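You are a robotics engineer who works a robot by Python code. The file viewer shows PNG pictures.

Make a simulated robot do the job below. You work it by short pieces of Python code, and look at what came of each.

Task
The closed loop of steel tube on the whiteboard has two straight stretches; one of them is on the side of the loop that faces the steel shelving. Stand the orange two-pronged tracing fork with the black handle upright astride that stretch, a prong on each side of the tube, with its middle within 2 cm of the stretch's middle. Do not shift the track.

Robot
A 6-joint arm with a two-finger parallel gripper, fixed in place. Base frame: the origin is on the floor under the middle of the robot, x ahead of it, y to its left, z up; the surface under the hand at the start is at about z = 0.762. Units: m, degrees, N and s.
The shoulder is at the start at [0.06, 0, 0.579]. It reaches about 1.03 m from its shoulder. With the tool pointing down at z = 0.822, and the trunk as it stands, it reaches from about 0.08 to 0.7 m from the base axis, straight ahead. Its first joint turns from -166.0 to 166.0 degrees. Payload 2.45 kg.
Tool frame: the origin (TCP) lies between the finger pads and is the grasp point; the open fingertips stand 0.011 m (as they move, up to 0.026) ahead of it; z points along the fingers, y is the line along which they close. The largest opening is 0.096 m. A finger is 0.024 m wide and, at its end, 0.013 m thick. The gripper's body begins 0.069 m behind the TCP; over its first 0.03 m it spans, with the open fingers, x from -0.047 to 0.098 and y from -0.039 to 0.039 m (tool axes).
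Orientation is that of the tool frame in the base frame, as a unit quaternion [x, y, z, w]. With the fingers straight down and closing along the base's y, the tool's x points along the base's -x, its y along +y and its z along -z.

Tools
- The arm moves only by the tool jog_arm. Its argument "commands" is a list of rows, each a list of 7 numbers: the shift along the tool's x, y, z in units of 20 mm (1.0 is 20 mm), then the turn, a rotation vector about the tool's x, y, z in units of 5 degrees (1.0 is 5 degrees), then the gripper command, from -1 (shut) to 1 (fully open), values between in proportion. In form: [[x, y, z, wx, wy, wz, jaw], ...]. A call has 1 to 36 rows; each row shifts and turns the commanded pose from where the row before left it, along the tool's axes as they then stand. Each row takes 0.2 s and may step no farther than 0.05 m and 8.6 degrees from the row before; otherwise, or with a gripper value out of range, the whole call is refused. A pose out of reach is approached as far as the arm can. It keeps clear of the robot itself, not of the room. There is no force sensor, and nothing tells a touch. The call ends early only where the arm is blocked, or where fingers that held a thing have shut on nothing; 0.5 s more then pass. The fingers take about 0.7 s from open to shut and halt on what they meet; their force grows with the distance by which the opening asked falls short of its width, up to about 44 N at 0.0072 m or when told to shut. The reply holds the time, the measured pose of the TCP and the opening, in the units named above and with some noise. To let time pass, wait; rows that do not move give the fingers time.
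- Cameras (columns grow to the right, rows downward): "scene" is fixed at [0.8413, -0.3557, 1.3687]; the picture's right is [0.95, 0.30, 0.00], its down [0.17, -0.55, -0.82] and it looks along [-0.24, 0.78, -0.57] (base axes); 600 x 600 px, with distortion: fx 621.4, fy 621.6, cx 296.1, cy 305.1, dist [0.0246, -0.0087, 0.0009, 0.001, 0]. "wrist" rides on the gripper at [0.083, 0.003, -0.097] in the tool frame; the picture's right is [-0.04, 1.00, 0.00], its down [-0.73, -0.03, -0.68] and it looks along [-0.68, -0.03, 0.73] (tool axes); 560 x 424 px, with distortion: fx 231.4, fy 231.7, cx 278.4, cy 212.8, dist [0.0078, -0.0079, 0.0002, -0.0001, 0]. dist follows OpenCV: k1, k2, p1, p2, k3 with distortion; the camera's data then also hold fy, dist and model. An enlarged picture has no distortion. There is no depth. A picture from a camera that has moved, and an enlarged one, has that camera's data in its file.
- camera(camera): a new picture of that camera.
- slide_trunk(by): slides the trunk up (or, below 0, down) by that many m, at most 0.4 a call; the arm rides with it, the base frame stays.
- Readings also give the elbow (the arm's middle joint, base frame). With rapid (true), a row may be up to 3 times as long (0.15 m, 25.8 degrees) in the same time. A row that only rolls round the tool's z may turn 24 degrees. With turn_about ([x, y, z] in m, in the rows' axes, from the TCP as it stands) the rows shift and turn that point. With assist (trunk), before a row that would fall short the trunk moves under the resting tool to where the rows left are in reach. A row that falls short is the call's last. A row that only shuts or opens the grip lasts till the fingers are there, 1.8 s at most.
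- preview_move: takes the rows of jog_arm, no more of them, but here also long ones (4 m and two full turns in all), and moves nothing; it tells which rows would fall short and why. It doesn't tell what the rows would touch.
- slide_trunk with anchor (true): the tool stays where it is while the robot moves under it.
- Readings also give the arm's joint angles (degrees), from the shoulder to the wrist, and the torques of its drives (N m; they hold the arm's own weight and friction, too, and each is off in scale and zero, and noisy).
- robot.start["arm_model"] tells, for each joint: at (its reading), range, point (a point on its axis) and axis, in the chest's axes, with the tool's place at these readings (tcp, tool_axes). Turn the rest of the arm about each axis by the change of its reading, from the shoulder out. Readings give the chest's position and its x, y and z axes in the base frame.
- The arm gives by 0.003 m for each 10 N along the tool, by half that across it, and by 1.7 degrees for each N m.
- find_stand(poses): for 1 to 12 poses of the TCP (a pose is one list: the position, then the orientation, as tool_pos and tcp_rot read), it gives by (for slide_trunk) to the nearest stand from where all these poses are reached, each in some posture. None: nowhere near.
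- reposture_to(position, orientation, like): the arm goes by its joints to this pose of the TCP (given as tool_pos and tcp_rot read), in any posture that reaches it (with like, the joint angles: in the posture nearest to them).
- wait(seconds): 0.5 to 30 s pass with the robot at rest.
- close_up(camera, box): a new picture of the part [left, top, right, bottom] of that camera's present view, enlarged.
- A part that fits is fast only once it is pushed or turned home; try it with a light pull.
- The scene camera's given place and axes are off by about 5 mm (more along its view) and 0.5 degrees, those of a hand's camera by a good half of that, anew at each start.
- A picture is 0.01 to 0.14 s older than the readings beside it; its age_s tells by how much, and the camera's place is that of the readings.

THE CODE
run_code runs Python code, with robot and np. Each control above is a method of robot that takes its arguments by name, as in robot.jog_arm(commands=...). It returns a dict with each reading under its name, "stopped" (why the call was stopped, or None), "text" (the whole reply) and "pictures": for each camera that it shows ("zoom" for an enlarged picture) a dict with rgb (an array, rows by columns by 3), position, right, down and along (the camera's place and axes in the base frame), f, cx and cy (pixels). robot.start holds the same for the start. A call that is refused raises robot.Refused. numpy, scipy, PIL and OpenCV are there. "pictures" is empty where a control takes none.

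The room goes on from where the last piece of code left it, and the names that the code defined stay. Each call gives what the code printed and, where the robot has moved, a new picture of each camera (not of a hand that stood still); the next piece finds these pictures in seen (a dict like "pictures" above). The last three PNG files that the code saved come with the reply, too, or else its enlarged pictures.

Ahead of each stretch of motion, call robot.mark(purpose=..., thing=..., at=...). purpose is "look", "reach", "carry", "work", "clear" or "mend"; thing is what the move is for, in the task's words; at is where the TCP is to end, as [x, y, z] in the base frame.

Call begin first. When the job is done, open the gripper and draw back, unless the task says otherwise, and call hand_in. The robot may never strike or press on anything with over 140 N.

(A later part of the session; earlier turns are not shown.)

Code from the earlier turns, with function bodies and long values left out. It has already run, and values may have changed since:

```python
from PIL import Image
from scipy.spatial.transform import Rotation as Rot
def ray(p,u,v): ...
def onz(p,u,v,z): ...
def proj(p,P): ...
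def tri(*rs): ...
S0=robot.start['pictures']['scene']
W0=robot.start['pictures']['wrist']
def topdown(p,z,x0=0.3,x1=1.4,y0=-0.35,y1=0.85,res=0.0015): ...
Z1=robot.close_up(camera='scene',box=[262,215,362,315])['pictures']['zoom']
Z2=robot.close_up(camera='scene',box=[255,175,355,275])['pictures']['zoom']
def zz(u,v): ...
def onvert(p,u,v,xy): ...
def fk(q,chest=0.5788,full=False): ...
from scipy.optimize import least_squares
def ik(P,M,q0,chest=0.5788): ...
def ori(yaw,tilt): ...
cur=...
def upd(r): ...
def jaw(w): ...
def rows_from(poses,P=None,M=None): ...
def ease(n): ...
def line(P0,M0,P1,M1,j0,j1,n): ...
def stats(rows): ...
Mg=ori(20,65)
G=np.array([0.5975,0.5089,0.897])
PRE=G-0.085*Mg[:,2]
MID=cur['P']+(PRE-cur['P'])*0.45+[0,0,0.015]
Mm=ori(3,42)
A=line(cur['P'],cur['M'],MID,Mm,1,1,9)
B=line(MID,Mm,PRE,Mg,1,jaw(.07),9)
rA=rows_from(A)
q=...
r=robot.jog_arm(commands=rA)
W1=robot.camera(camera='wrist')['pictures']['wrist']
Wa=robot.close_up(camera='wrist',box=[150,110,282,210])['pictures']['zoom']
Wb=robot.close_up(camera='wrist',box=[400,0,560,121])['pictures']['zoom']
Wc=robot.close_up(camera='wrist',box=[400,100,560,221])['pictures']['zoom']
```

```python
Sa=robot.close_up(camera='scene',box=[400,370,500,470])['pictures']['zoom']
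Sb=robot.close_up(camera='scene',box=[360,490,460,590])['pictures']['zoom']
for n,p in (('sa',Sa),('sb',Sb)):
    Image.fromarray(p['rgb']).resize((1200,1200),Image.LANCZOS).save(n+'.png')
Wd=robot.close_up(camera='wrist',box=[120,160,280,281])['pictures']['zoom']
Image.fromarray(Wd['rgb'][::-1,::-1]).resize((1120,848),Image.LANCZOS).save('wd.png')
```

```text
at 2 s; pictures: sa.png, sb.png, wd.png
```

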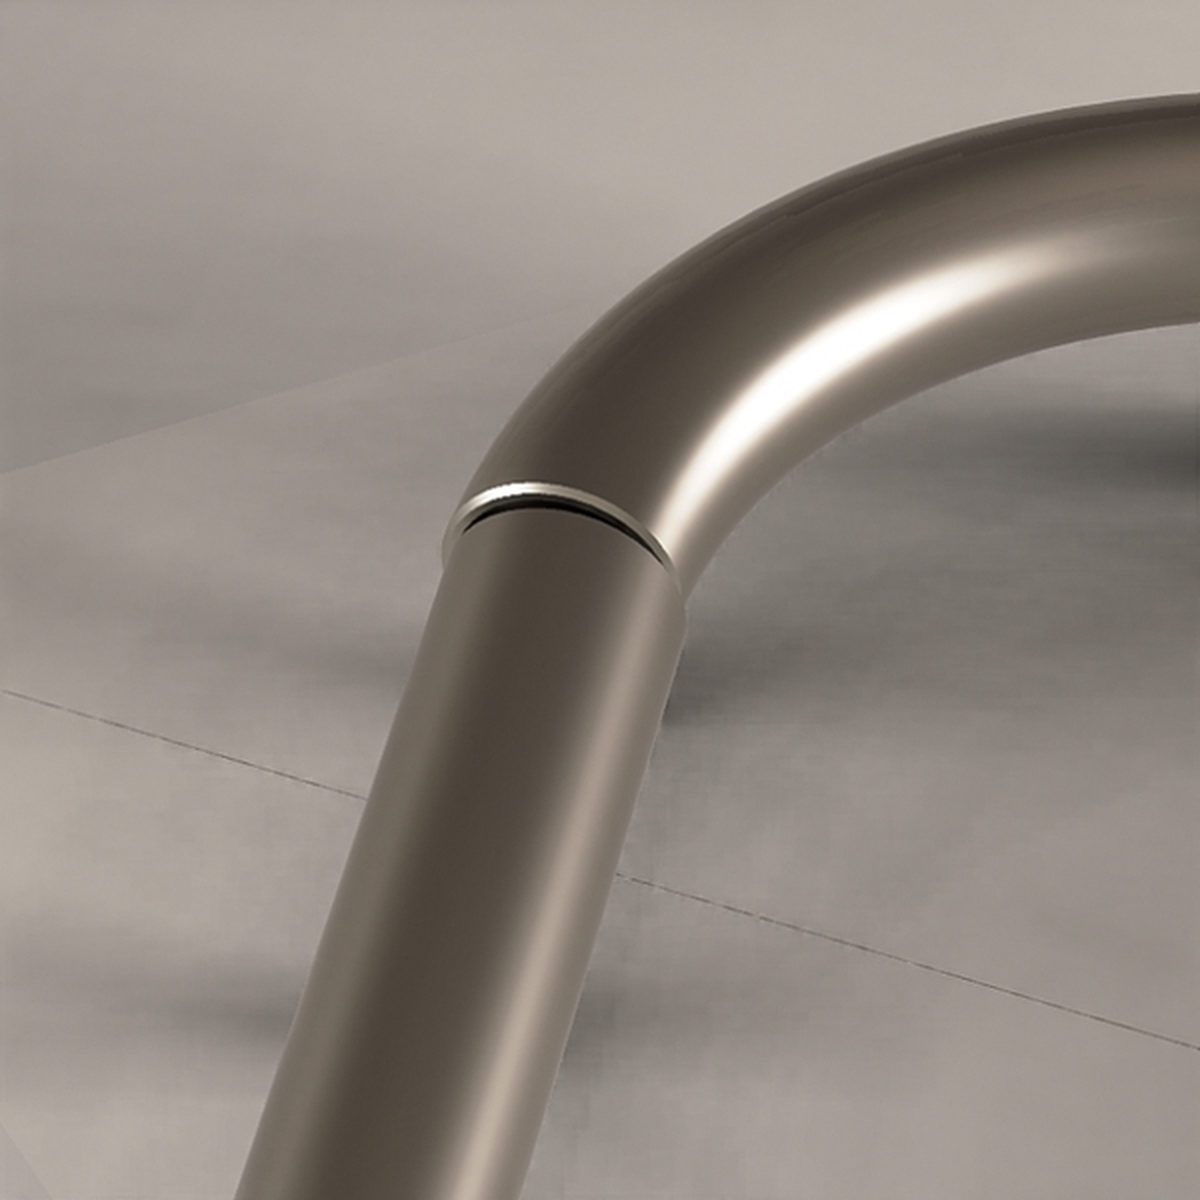

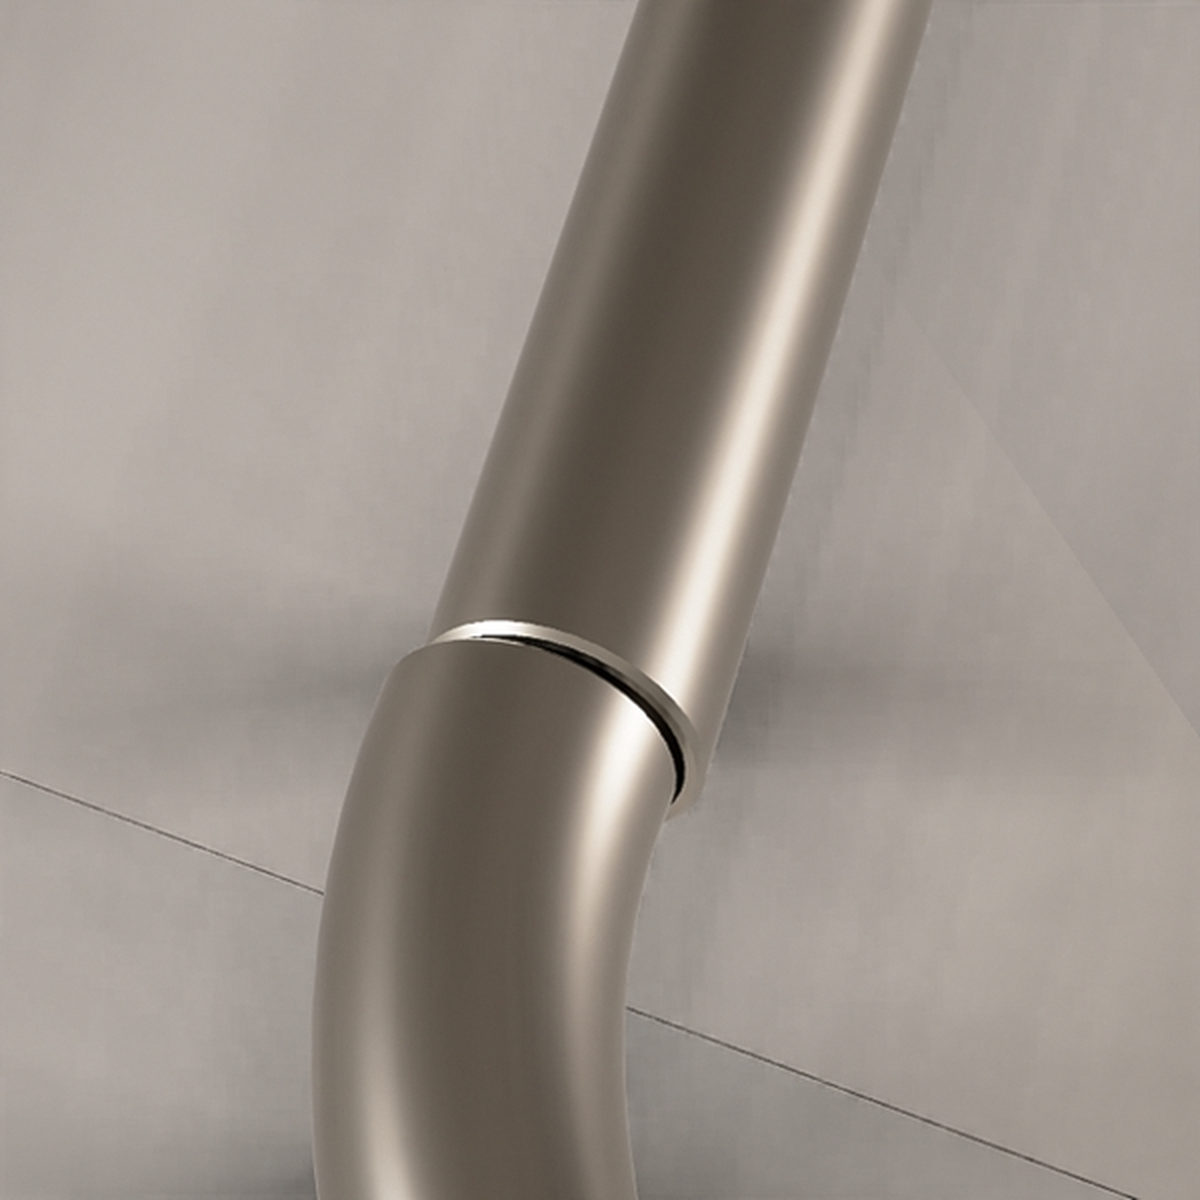

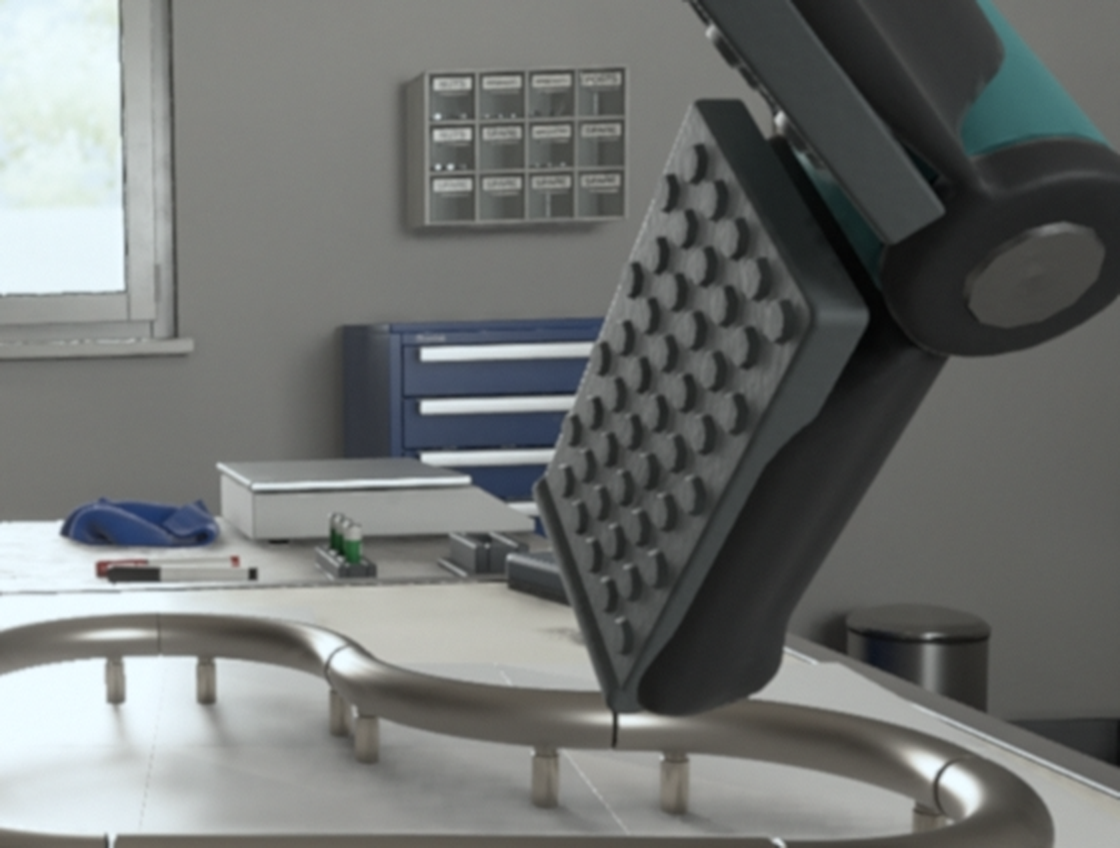

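```python
pairs=dict(
 red=((Z1,391,648),(Wb,815,488)),green=((Z1,708,698),(Wb,542,670)),
 d_tl=((Z1,388,502),(Wb,841,633)),d_bl=((Z1,389,604),(Wb,828,528)),d_tr=((Z1,716,550),(Wb,556,795)),d_br=((Z1,713,655),(Wb,547,706)),
 Lfl=((Z1,351,967),(Wb,863,82)),Rfl=((Z1,711,1026),(Wb,531,376)),
 top=((Z2,675,190),(Wc,895,748)),
 jA=((Sa,567,593),(Wa,965,389)),jB=((Sb,563,727),(Wa,163,381)))
T={}
for n,(a,b) in pairs.items():
    T[n],e=tri(ray(a[0],*zz(*a[1:])),ray(b[0],*zz(*b[1:])));print(n,T[n],round(e[0]*2,4))
for a,b in (('red','green'),('d_tl','d_tr'),('d_bl','d_br'),('Lfl','Rfl'),('jB','jA')):
    d=T[b]-T[a];print(a,b,np.degrees(np.arctan2(d[1],d[0])),np.linalg.norm(d))
print('mid',(T['jA']+T['jB'])/2)
print('wrist-only feet',onz(Wb,*zz(863,82),.762),onz(Wb,*zz(977,82),.762),onz(Wb,*zz(531,376),.762),onz(Wb,*zz(637,374),.762))
print('post bases',onz(Wa,*zz(301,235),.770),onz(Wa,*zz(857,248),.770),'tile corners',onz(Wa,*zz(20,27),.770),onz(Wa,*zz(999,63),.770))
print('post base z',onvert(Wa,*zz(301,235),(T['jB']*.85+T['jA']*.15)[:2]),onvert(Wa,*zz(857,248),(T['jB']*.15+T['jA']*.85)[:2]))
print('prong top',onvert(Wb,*zz(900,398),T['Lfl'][:2]))
```

```text
red [0.5701 0.5113 0.8179] 0.0144
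green [0.6169 0.511  0.8183] 0.0144
d_tl [0.5693 0.5112 0.842 ] 0.0147
d_bl [0.5695 0.5118 0.8249] 0.0145
d_tr [0.6171 0.5111 0.8425] 0.0143
d_br [0.6172 0.5115 0.8252] 0.0143
Lfl [0.5625 0.5185 0.757 ] 0.0148
Rfl [0.618  0.5166 0.7588] 0.0146
top [0.5914 0.5243 0.9593] 0.0144
jA [0.8577 0.2369 0.8086] 0.0113
jB [0.8385 0.0355 0.8106] 0.0074
red green -0.3388708347186293 0.04681678049422505
d_tl d_tr -0.09714511214180956 0.04778404928855127
d_bl d_br -0.3318632752450738 0.047696452200917866
Lfl Rfl -1.9367120264286855 0.055598837050402396
jB jA 84.55484508797187 0.20236361010970583
mid [0.8481 0.1362 0.8096]
wrist-only feet [0.564 0.524 0.762] [0.5641 0.5422 0.762 ] [0.6218 0.5241 0.762 ] [0.6216 0.5448 0.762 ]
post bases [0.8516 0.0684 0.77  ] [0.867  0.2121 0.77  ] tile corners [0.7454 0.0505 0.77  ] [0.7674 0.2528 0.77  ]
post base z [0.8436 0.0714 0.7734] [0.8554 0.2131 0.7748]
prong top [0.5612 0.5195 0.8164]
at 2 s; pictures: none, as the robot has not moved
```

```python
Sg=robot.close_up(camera='scene',box=[110,200,210,300])['pictures']['zoom']
Wl=robot.close_up(camera='wrist',box=[90,165,240,278])['pictures']['zoom']
Wr=robot.close_up(camera='wrist',box=[325,160,475,273])['pictures']['zoom']
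pose1=(cur['P'].copy(),cur['M'].copy())
for n,p in (('sg',Sg),('wl',Wl),('wr',Wr)):
    Image.fromarray(p['rgb']).resize((p['rgb'].shape[1]*2,p['rgb'].shape[0]*2),Image.LANCZOS).save(n+'.png')
for p in (W1,Wa,Wb,Wc,Wl,Wr): print(p['position'],p['right'],p['along'])
for i in range(3):
    r=robot.camera(camera='wrist');print(r.keys(),r['text'])
for s in (1,-1):
    print(proj(Sg,cur['P']+cur['M']@np.array([0,s*.048,.011]))*2)
```

```text
[0.3535 0.2561 0.9844] [-0.0225  0.9993  0.0295] [ 0.9959  0.025  -0.0872]
[0.3535 0.2561 0.9844] [-0.0225  0.9993  0.0295] [ 0.9959  0.025  -0.0872]
[0.3535 0.2561 0.9844] [-0.0225  0.9993  0.0295] [ 0.9959  0.025  -0.0872]
[0.3535 0.2561 0.9844] [-0.0225  0.9993  0.0295] [ 0.9959  0.025  -0.0872]
[0.3535 0.2561 0.9844] [-0.0225  0.9993  0.0295] [ 0.9959  0.025  -0.0872]
[0.3535 0.2561 0.9844] [-0.0225  0.9993  0.0295] [ 0.9959  0.025  -0.0872]
dict_keys(['stopped', 'text', 'taken', 'pictures']) taken
dict_keys(['stopped', 'text', 'taken', 'pictures']) taken
dict_keys(['stopped', 'text', 'taken', 'pictures']) taken
[963.0919 485.8798]
[605.6323 929.3258]
at 2 s; pictures: sg.png, wl.png, wr.png
```

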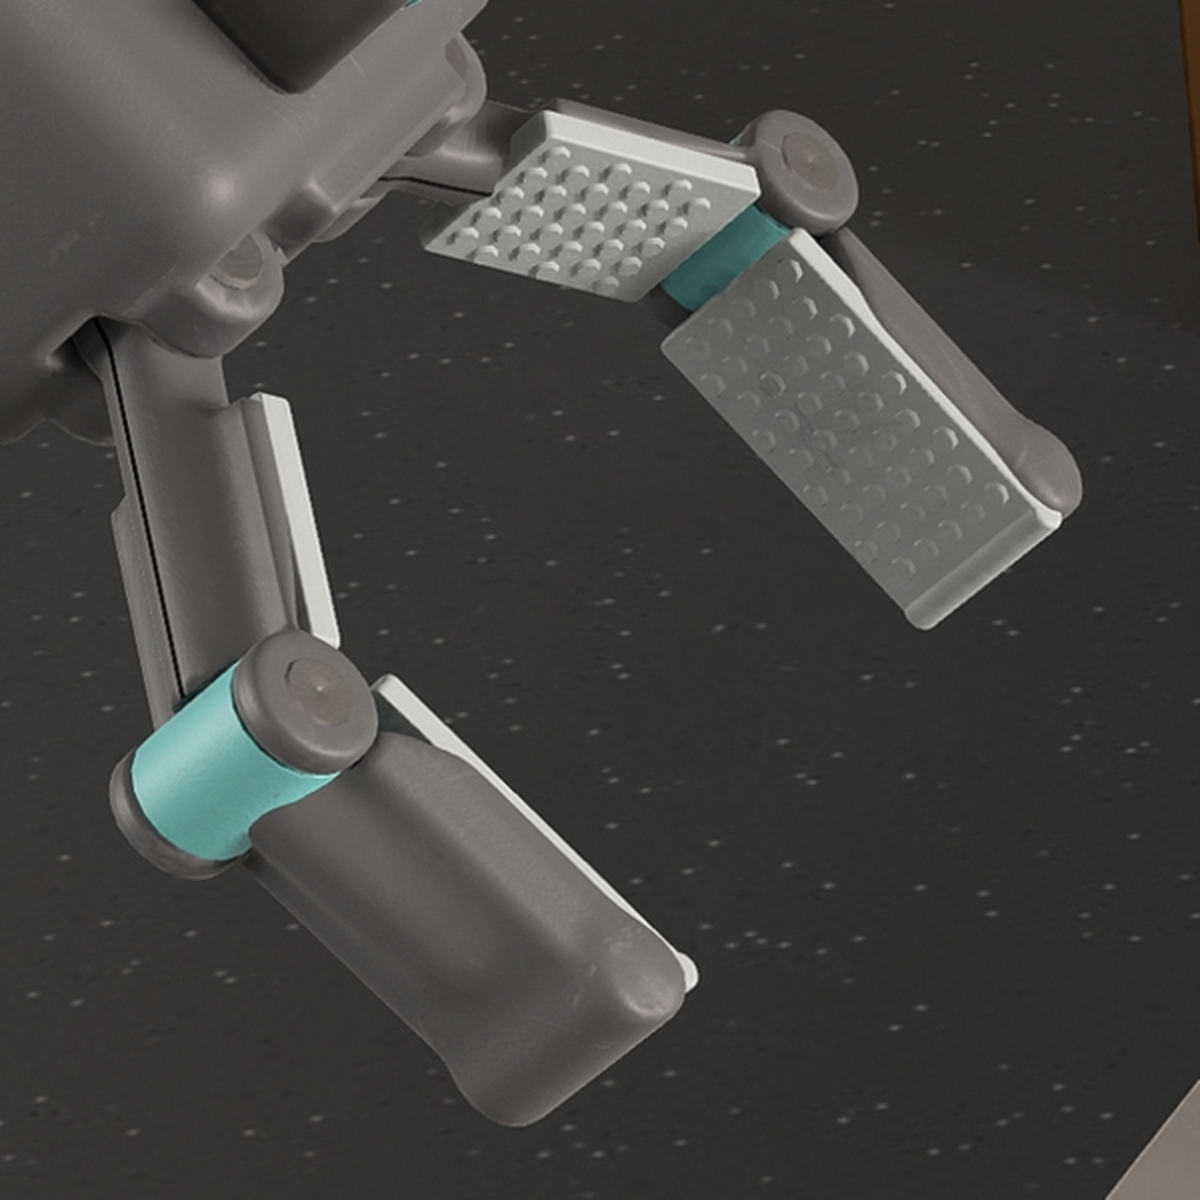

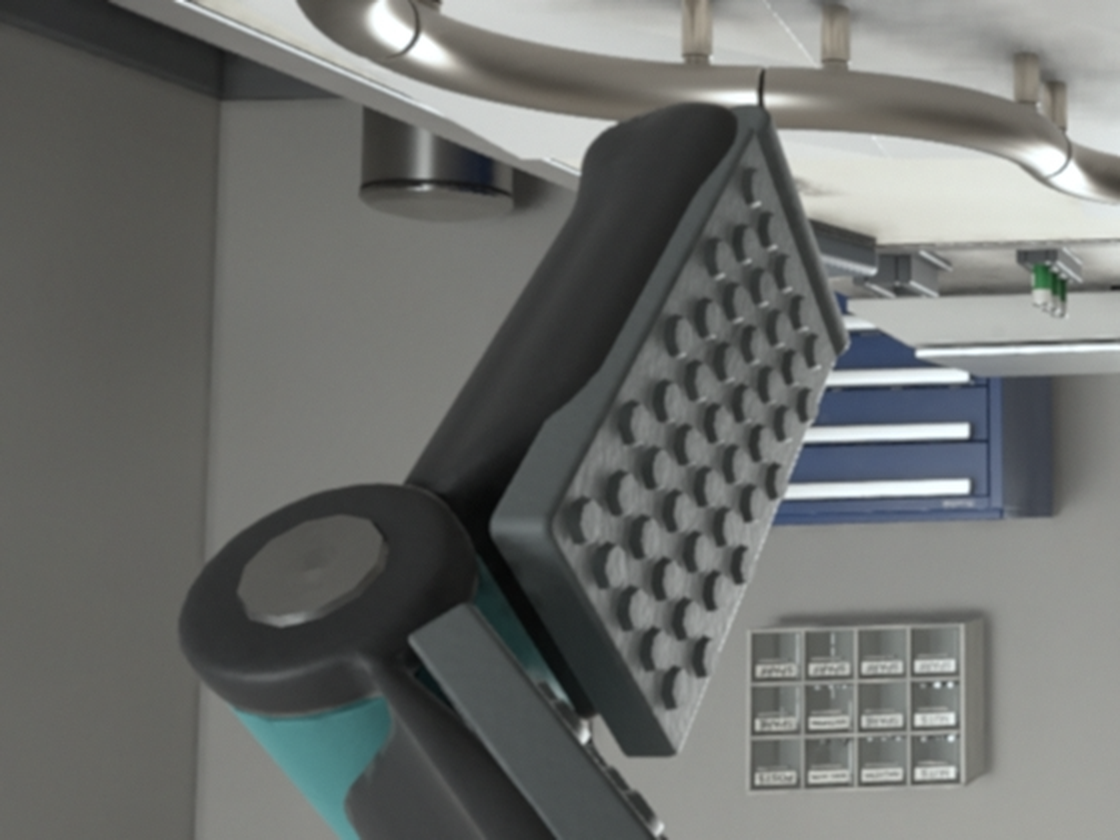

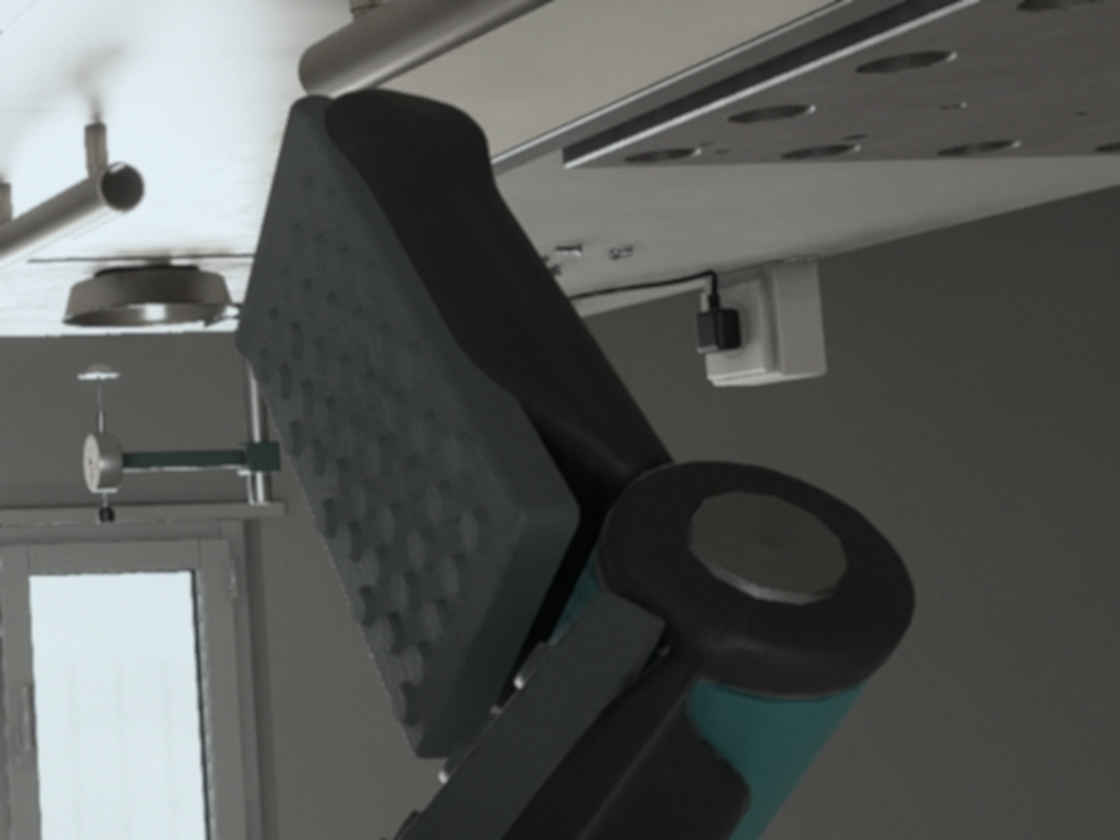

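```python
pose0=(np.array(robot.start['tool_pos']),Rot.from_quat(robot.start['tcp_rot']).as_matrix())
poses={0:pose0,1:pose1}
for p in (S0,Z1,Z2,Sa,Sb,Sg): p['k']='s'
W0['k']=0
for p in (W1,Wa,Wb,Wc,Wl,Wr): p['k']=1
obs=[] # name,pic,u,v,sigma(rad)
for n,(a,b) in pairs.items():
    s=2 if n in('jA','jB','top') else 1
    obs+=[(n,a[0],*zz(*a[1:]),.0005*s),(n,b[0],*zz(*b[1:]),.0012*s)]
for n,l in dict(tA=[(S0,91,550),(W0,201,148)],tC=[(S0,191,428),(W0,342,157)],tubeEnd=[(S0,263,422),(W0,338,231),(W1,199,99)],
  tD=[(S0,268,339),(W0,479,173),(W1,386,19)],tube2=[(W0,521,278),(W1,421.5,142.5)],tB=[(S0,328,475),(W0,318,247),(W1,198,109)]).items():
    obs+=[(n,p,u,v,.002 if p is S0 else .007) for p,u,v in l]
obs+=[('jB',W0,269,293.5,.006)]
tobs=[('cap',-1,1,Sg,808,160,1),('cap',-1,-1,Sg,320,688,1),('cap',1,-1,Wl,314,568,1),('cap',1,1,Wr,768,546,1),
('tip',-1,1,Sg,1056,520,1),('tip',1,1,Sg,921,624,1),('tip',-1,-1,Sg,692,975,1),('tip',1,-1,Wl,759,113,1),('tip',-1,-1,Wl,846,345,1),('tip',1,1,Wr,301,102,1),('tip',-1,1,Wr,240,345,1),
('base',-1,1,Sg,790,235,1),('base',1,1,Sg,663,347,1),('base',1,-1,Wl,553,528,1),('base',-1,-1,Wl,678,753,1),('base',1,1,Wr,525,520,1),('base',-1,1,Wr,420,755,1)]
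def corr(p,x):
    q=dict(p)
    if p['k']=='s': R=Rot.from_rotvec(x['s'][3:]).as_matrix();q['position']=p['position']+x['s'][:3]
    else:
        P,M=poses[p['k']];e=x['p'].get(p['k'],np.zeros(6))
        Rp=Rot.from_rotvec(e[3:]).as_matrix()
        R=Rp@Rot.from_rotvec(M@x['w'][3:]).as_matrix();q['position']=P+e[:3]+Rp@(p['position']+M@x['w'][:3]-P)
    for a in('right','down','along'): q[a]=R@p[a]
    return q
def BA(verbose=True):
    names=sorted({o[0] for o in obs});ks=sorted(poses)
    X0=[tri(*[ray(o[1],o[2],o[3]) for o in obs if o[0]==n])[0] for n in names]
    t0=np.array([[.014,.056,-.035],[.0115,.0475,.0105],[.0115,.048,-.03]])
    def un(v):
        x={'s':v[:6],'w':v[6:12],'t':dict(zip(('cap','tip','base'),v[12:21].reshape(3,3)))}
        x['p']={k:v[21+6*i:27+6*i] for i,k in enumerate(ks)};x['X']=dict(zip(names,v[21+6*len(ks):].reshape(-1,3)));return x
    def f(v):
        x=un(v);r=[x['s'][:3]/.005,x['s'][3:]/np.radians(.5),x['w'][:3]/.003,x['w'][3:]/np.radians(.3),(x['t']['tip']-t0[1])/.001]
        for k in ks: r+=[x['p'][k][:3]/.0005,x['p'][k][3:]/np.radians(.15)]
        C={}
        def c(p):
            if id(p) not in C: C[id(p)]=corr(p,x)
            return C[id(p)]
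        for n,p,u,vv,s in obs: r.append((proj(c(p),x['X'][n])-[u,vv])/p['f']/s)
        for n,sx,sy,p,u,vv,k in tobs:
            P,M=poses[k];e=x['p'][k];Q=P+e[:3]+Rot.from_rotvec(e[3:]).as_matrix()@M@(x['t'][n]*[sx,sy,1])
            r.append((proj(c(p),Q)-zz(u,vv))/p['f']/(.0006 if p['k']=='s' else .003))
        r.append([(x['X']['Lfl'][2]-x['X']['Rfl'][2])/.0005,(x['X']['jA'][2]-x['X']['jB'][2])/.001,(np.linalg.norm(x['X']['jA']-x['X']['jB'])-.199)/.002])
        return np.concatenate(r)
    s=least_squares(f,np.r_[np.zeros(12),t0.ravel(),np.zeros(6*len(ks)),np.ravel(X0)],loss='soft_l1',x_scale=.001)
    x=un(s.x)
    if verbose:
        print('rms',np.sqrt(np.mean(s.fun**2)),'max',abs(s.fun).max());print('scene',x['s'][:3],np.degrees(x['s'][3:]),'wrist',x['w'][:3],np.degrees(x['w'][3:]));print(x['t'])
        for k in ks: print(k,x['p'][k][:3],np.degrees(x['p'][k][3:]))
        for n in names: print(n,x['X'][n])
        for a,b in (('red','green'),('d_tl','d_tr'),('d_bl','d_br'),('Lfl','Rfl'),('jB','jA')):
            d=x['X'][b]-x['X'][a];print(a,b,np.degrees(np.arctan2(d[1],d[0])),np.linalg.norm(d))
    return x
CAL=BA()
```

```text
rms 0.4519738326959226 max 2.1140922036998426
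scene [-0.0012  0.0007  0.0016] [0.5145 0.2644 0.0797] wrist [ 0.0034  0.0003 -0.0007] [-0.0183  0.1483 -0.1135]
{'cap': array([ 0.0134,  0.0606, -0.0361]), 'tip': array([0.0119, 0.0487, 0.0103]), 'base': array([ 0.0114,  0.0497, -0.0317])}
0 [0.0001 0.0001 0.0001] [ 0.0781 -0.0335 -0.0037]
1 [-0.0001 -0.0002 -0.0001] [-0.0456  0.0553 -0.0104]
Lfl [0.5564 0.5195 0.7625]
Rfl [0.6123 0.5188 0.763 ]
d_bl [0.5644 0.5145 0.8286]
d_br [0.6121 0.5145 0.8286]
d_tl [0.5644 0.5144 0.8455]
d_tr [0.6122 0.5144 0.8457]
green [0.6117 0.5139 0.8218]
jA [0.8516 0.2403 0.8104]
jB [0.8323 0.0409 0.8106]
red [0.5649 0.5139 0.8217]
tA [ 0.5048 -0.0314  0.7701]
tB [0.7239 0.1419 0.7716]
tC [0.5286 0.1671 0.7671]
tD [0.5632 0.3764 0.7692]
top [0.5881 0.5298 0.9622]
tube2 [0.7916 0.5575 0.8093]
tubeEnd [0.6329 0.1663 0.8105]
red green -0.007757924075011155 0.046806750185837034
d_tl d_tr 0.007129841699005081 0.047798295659572027
d_bl d_br -0.07315087636837225 0.047691027366369855
Lfl Rfl -0.748766477754118 0.05590901720964469
jB jA 84.46347610228173 0.2003466348011956
at 2 s; pictures: none, as the robot has not moved
```

```python
G=np.array([0.5881,0.5296,0.900]);PRE=G-0.075*Mg[:,2]
B=line(cur['P'],cur['M'],PRE,Mg,1,jaw(.066),10)
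rB=rows_from(B);stats(rB)
print('black tool',onz(corr(Z1,CAL),*zz(243,635),.762),onz(corr(Z1,CAL),*zz(343,636),.762))
robot.mark(purpose='reach',thing='orange tracing fork, by its black handle',at=[float(v) for v in G])
r=robot.jog_arm(commands=rB);upd(r);print(r['text'])
W2=robot.camera(camera='wrist')['pictures']['wrist'];W2['k']=2;poses[2]=(cur['P'].copy(),cur['M'].copy())
Image.fromarray(W2['rgb'][::-1,::-1]).resize((1120,848),Image.LANCZOS).save('w2.png')
print(proj(corr(W2,CAL),G),proj(corr(W2,CAL),CAL['X']['top']))
```

```text
10 rows, max step 0.03739677426452608 max turn 4.1821434350707944
black tool [0.5113 0.6053 0.762 ] [0.5265 0.6097 0.762 ]
t: 4.9
tool_pos: [0.5227, 0.5066, 0.9313]
tcp_rot: [-0.146, 0.831, 0.093, 0.529]
gripper_width: 0.0655
joint angles: [-57.8, 13.2, 0.0, 75.1, -51.4, 45.3, 59.6]
joint torques: [0.81, -19.54, -0.07, -12.08, -0.91, -0.85, -0.05]
elbow: [0.1295, 0.1135, 0.9749]
joints allow a turn about the tool's z of: [110.0, -230.0]
trunk travel left (down, up): [-0.114, 0.036]
chest position: [0.0002, -0.0002, 0.5788]
chest axes: [[1.0, 0.0, 0.0], [0.0, 1.0, -0.0003], [0.0, 0.0003, 1.0]]
[279.4235 144.2962] [282.1066 217.9883]
at 5 s; pictures: scene, wrist, w2.png
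```

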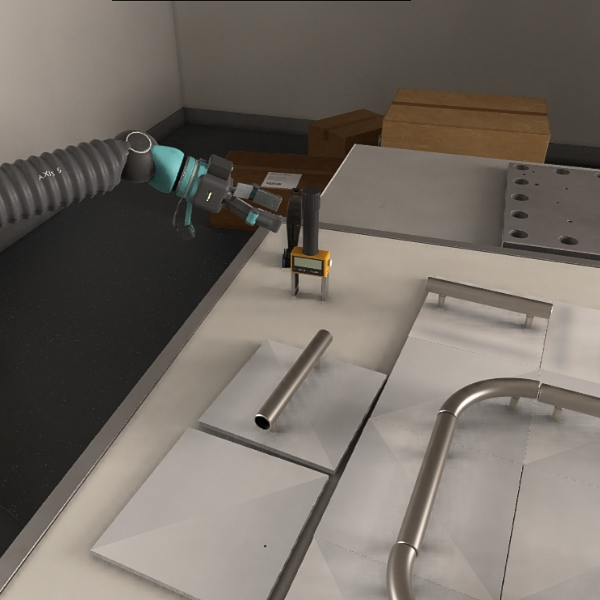

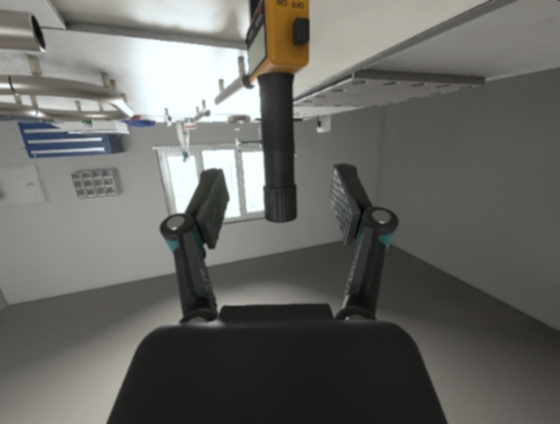

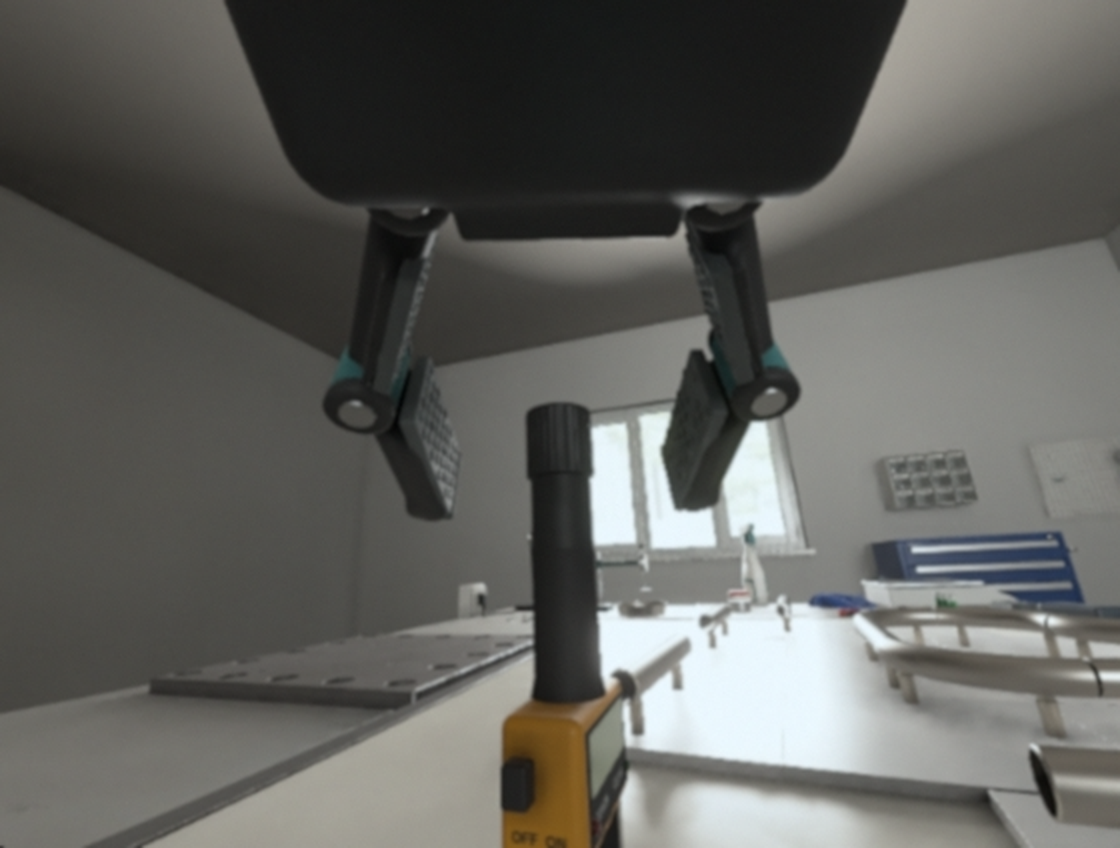

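```python
W2a=robot.close_up(camera='wrist',box=[215,0,345,98])['pictures']['zoom'];W2a['k']=2
W2b=robot.close_up(camera='wrist',box=[215,135,345,233])['pictures']['zoom'];W2b['k']=2
S2=robot.close_up(camera='scene',box=[160,135,340,315])['pictures']['zoom'];S2['k']='s'
for n,p in (('w2a',W2a),('w2b',W2b),('s2',S2)):
    Image.fromarray(p['rgb']).resize((p['rgb'].shape[1]*2,p['rgb'].shape[0]*2),Image.LANCZOS).save(n+'.png')
for n in ('red','green','d_tl','d_bl','d_tr','d_br'): print(n,proj(corr(W2a,CAL),CAL['X'][n])*2+.5)
print(proj(corr(W2b,CAL),CAL['X']['top'])*2+.5)
```

```text
red [412.1058  56.3074]
green [272.908  334.6462]
d_tl [438.7926 457.8021]
d_bl [428.4504 174.9652]
d_tr [296.518  636.9113]
d_br [284.096  424.3491]
[578.3247 711.7884]
at 5 s; pictures: w2a.png, w2b.png, s2.png
```

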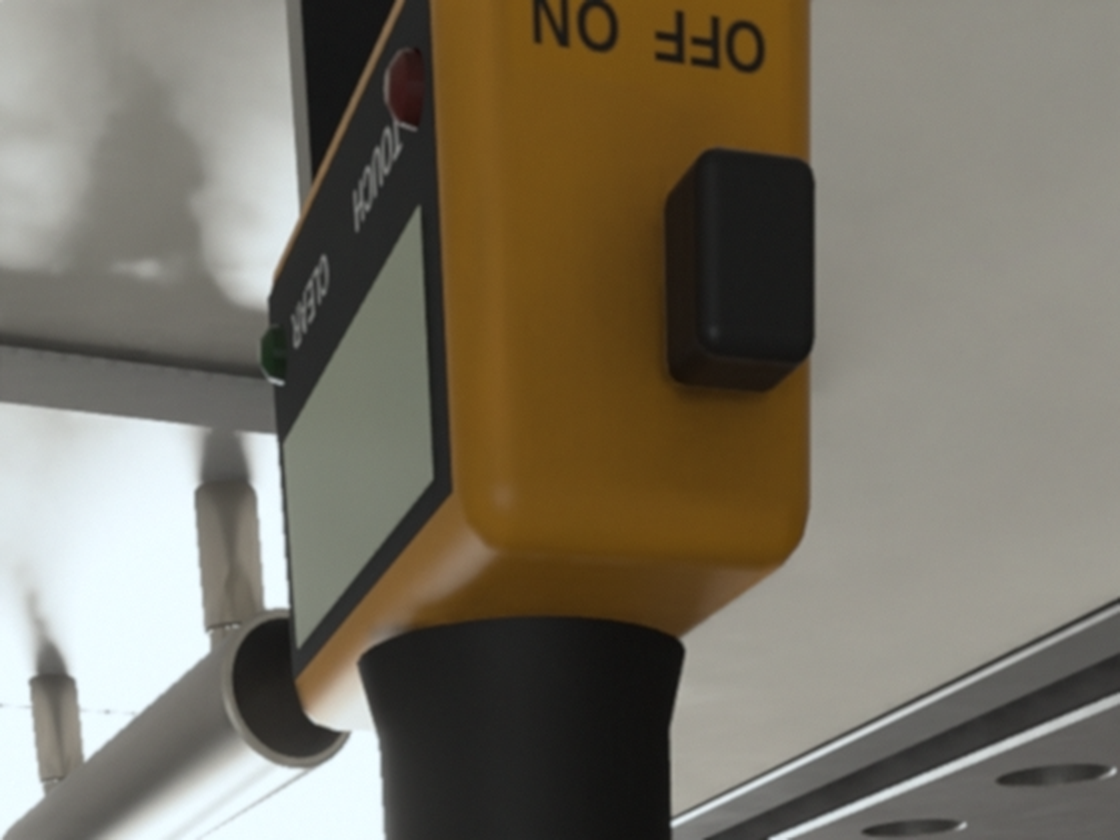

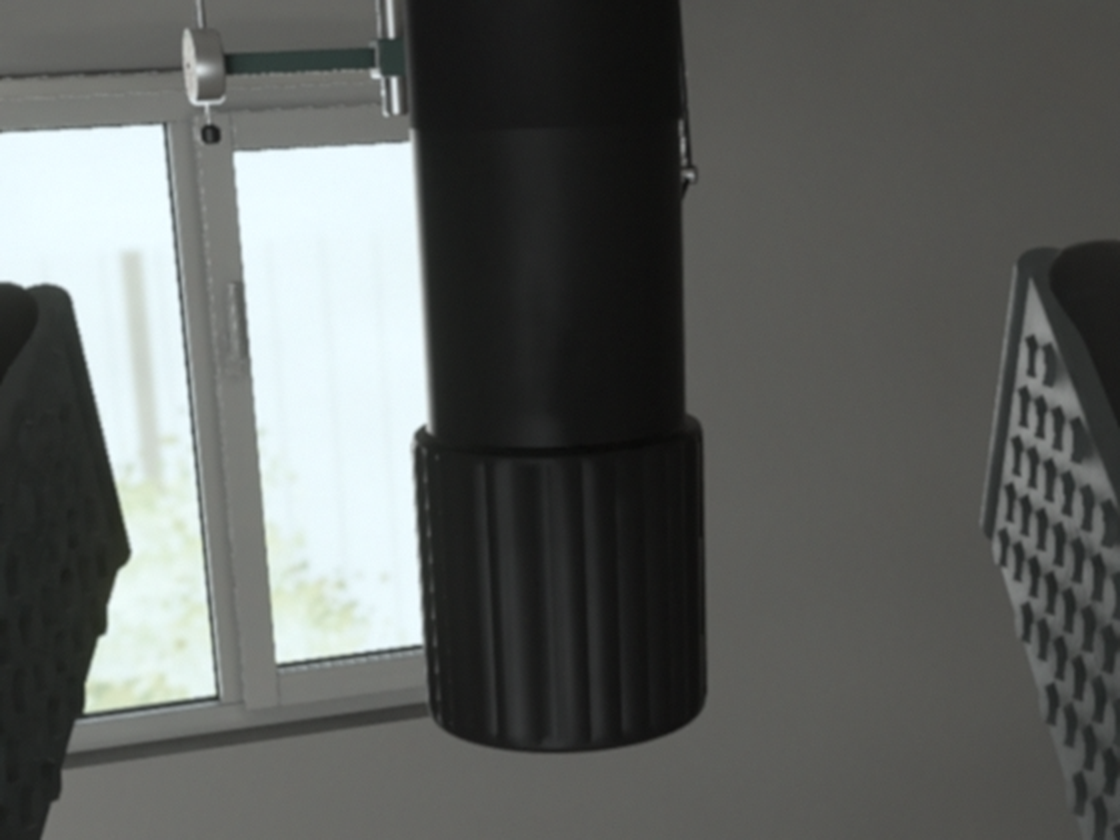

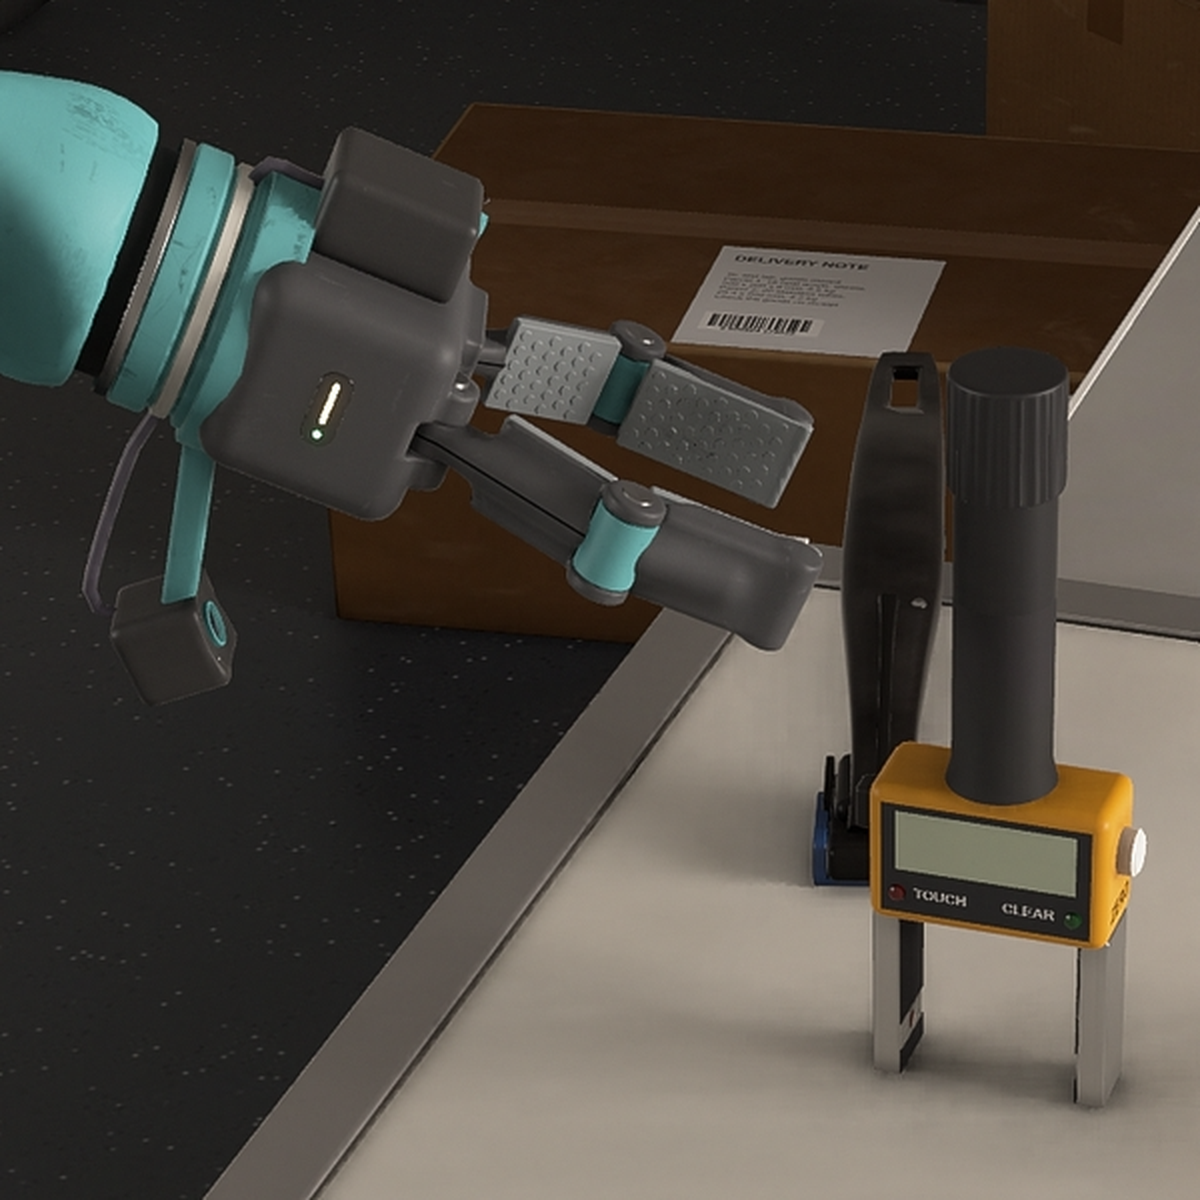

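```python
for n,(u,v) in dict(red=(406,87),green=(274,353),d_tl=(434,477),d_bl=(420,205),d_tr=(298,648),d_br=(283,441)).items(): obs.append((n,W2a,*zz(u,v),.0015))
obs.append(('top',W2b,*zz(568,710),.004))
obs.append(('tube2',W2a,*zz(288,688),.004))
obs.append(('tube2',Wc,*zz(148,297),.002))
obs.append(('jA',W2,9,85,.008))
CAL=BA()
```

```text
rms 0.46445682159881824 max 2.130486244747136
scene [-0.0017 -0.0017  0.0016] [ 0.593   0.29   -0.0487] wrist [ 0.0039  0.0006 -0.0012] [0.0761 0.0755 0.0018]
{'cap': array([ 0.0135,  0.0609, -0.0364]), 'tip': array([0.012 , 0.0489, 0.0101]), 'base': array([ 0.0115,  0.0499, -0.032 ])}
0 [0.0001 0.0001 0.0001] [ 0.0676 -0.0157  0.0055]
1 [ 0.0002 -0.0001  0.    ] [-0.0043  0.0201 -0.0871]
2 [-0.0003 -0.     -0.0001] [-0.0245 -0.0009  0.0047]
Lfl [0.5574 0.5194 0.7633]
Rfl [0.6134 0.5185 0.7638]
d_bl [0.5652 0.5141 0.8296]
d_br [0.6132 0.5144 0.8293]
d_tl [0.5653 0.5143 0.8462]
d_tr [0.6134 0.5145 0.8461]
green [0.6128 0.5139 0.8225]
jA [0.8522 0.2386 0.8112]
jB [0.8324 0.0393 0.8113]
red [0.5657 0.5137 0.8226]
tA [ 0.5046 -0.0321  0.7705]
tB [0.7242 0.141  0.7719]
tC [0.5287 0.1667 0.7674]
tD [0.5639 0.3763 0.7695]
top [0.589  0.5295 0.9629]
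tube2 [0.7884 0.5536 0.8103]
tubeEnd [0.6332 0.1658 0.8107]
red green 0.3175146744312146 0.04710483568619482
d_tl d_tr 0.2684532784912734 0.04807935039305786
d_bl d_br 0.26879421456351266 0.04801886785050745
Lfl Rfl -0.8875630553617982 0.05597887305266623
jB jA 84.34683405710817 0.20028243227893525
at 5 s; pictures: none, as the robot has not moved
```

```python
G=np.array([0.5890,0.5294,0.898])
C=line(cur['P'],cur['M'],G,Mg,jaw(.066),jaw(.05),7)+[(G,Mg,jaw(.034)),(G,Mg,-1)]
robot.mark(purpose='reach',thing='orange tracing fork, by its black handle',at=[float(v) for v in G])
r=robot.jog_arm(commands=rows_from(C));upd(r);print(r['text'])
poses_g=(cur['P'].copy(),cur['M'].copy())
S3=robot.close_up(camera='scene',box=[262,215,362,315])['pictures']['zoom'];S3['k']='s'
S3b=robot.close_up(camera='scene',box=[230,170,370,310])['pictures']['zoom']
W3=robot.close_up(camera='wrist',box=[110,0,450,257])['pictures']['zoom']
Image.fromarray(S3['rgb']).resize((1200,1200),Image.LANCZOS).save('s3.png')
Image.fromarray(S3b['rgb']).save('s3b.png');Image.fromarray(W3['rgb']).save('w3.png')
```

```text
t: 7.7
tool_pos: [0.5911, 0.5295, 0.898]
tcp_rot: [-0.147, 0.831, 0.092, 0.529]
gripper_width: 0.0262
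joint angles: [-53.4, 21.5, 0.0, 68.3, -49.3, 41.2, 56.9]
joint torques: [0.28, -22.1, -0.22, -12.18, -0.81, -0.67, 0.12]
elbow: [0.1705, 0.1506, 0.9519]
joints allow a turn about the tool's z of: [110.0, -230.0]
trunk travel left (down, up): [-0.114, 0.036]
chest position: [0.0002, -0.0002, 0.5788]
chest axes: [[1.0, 0.0, 0.0], [0.0, 1.0, -0.0003], [0.0, 0.0003, 1.0]]
at 8 s; pictures: scene, wrist, s3.png, s3b.png, w3.png
```

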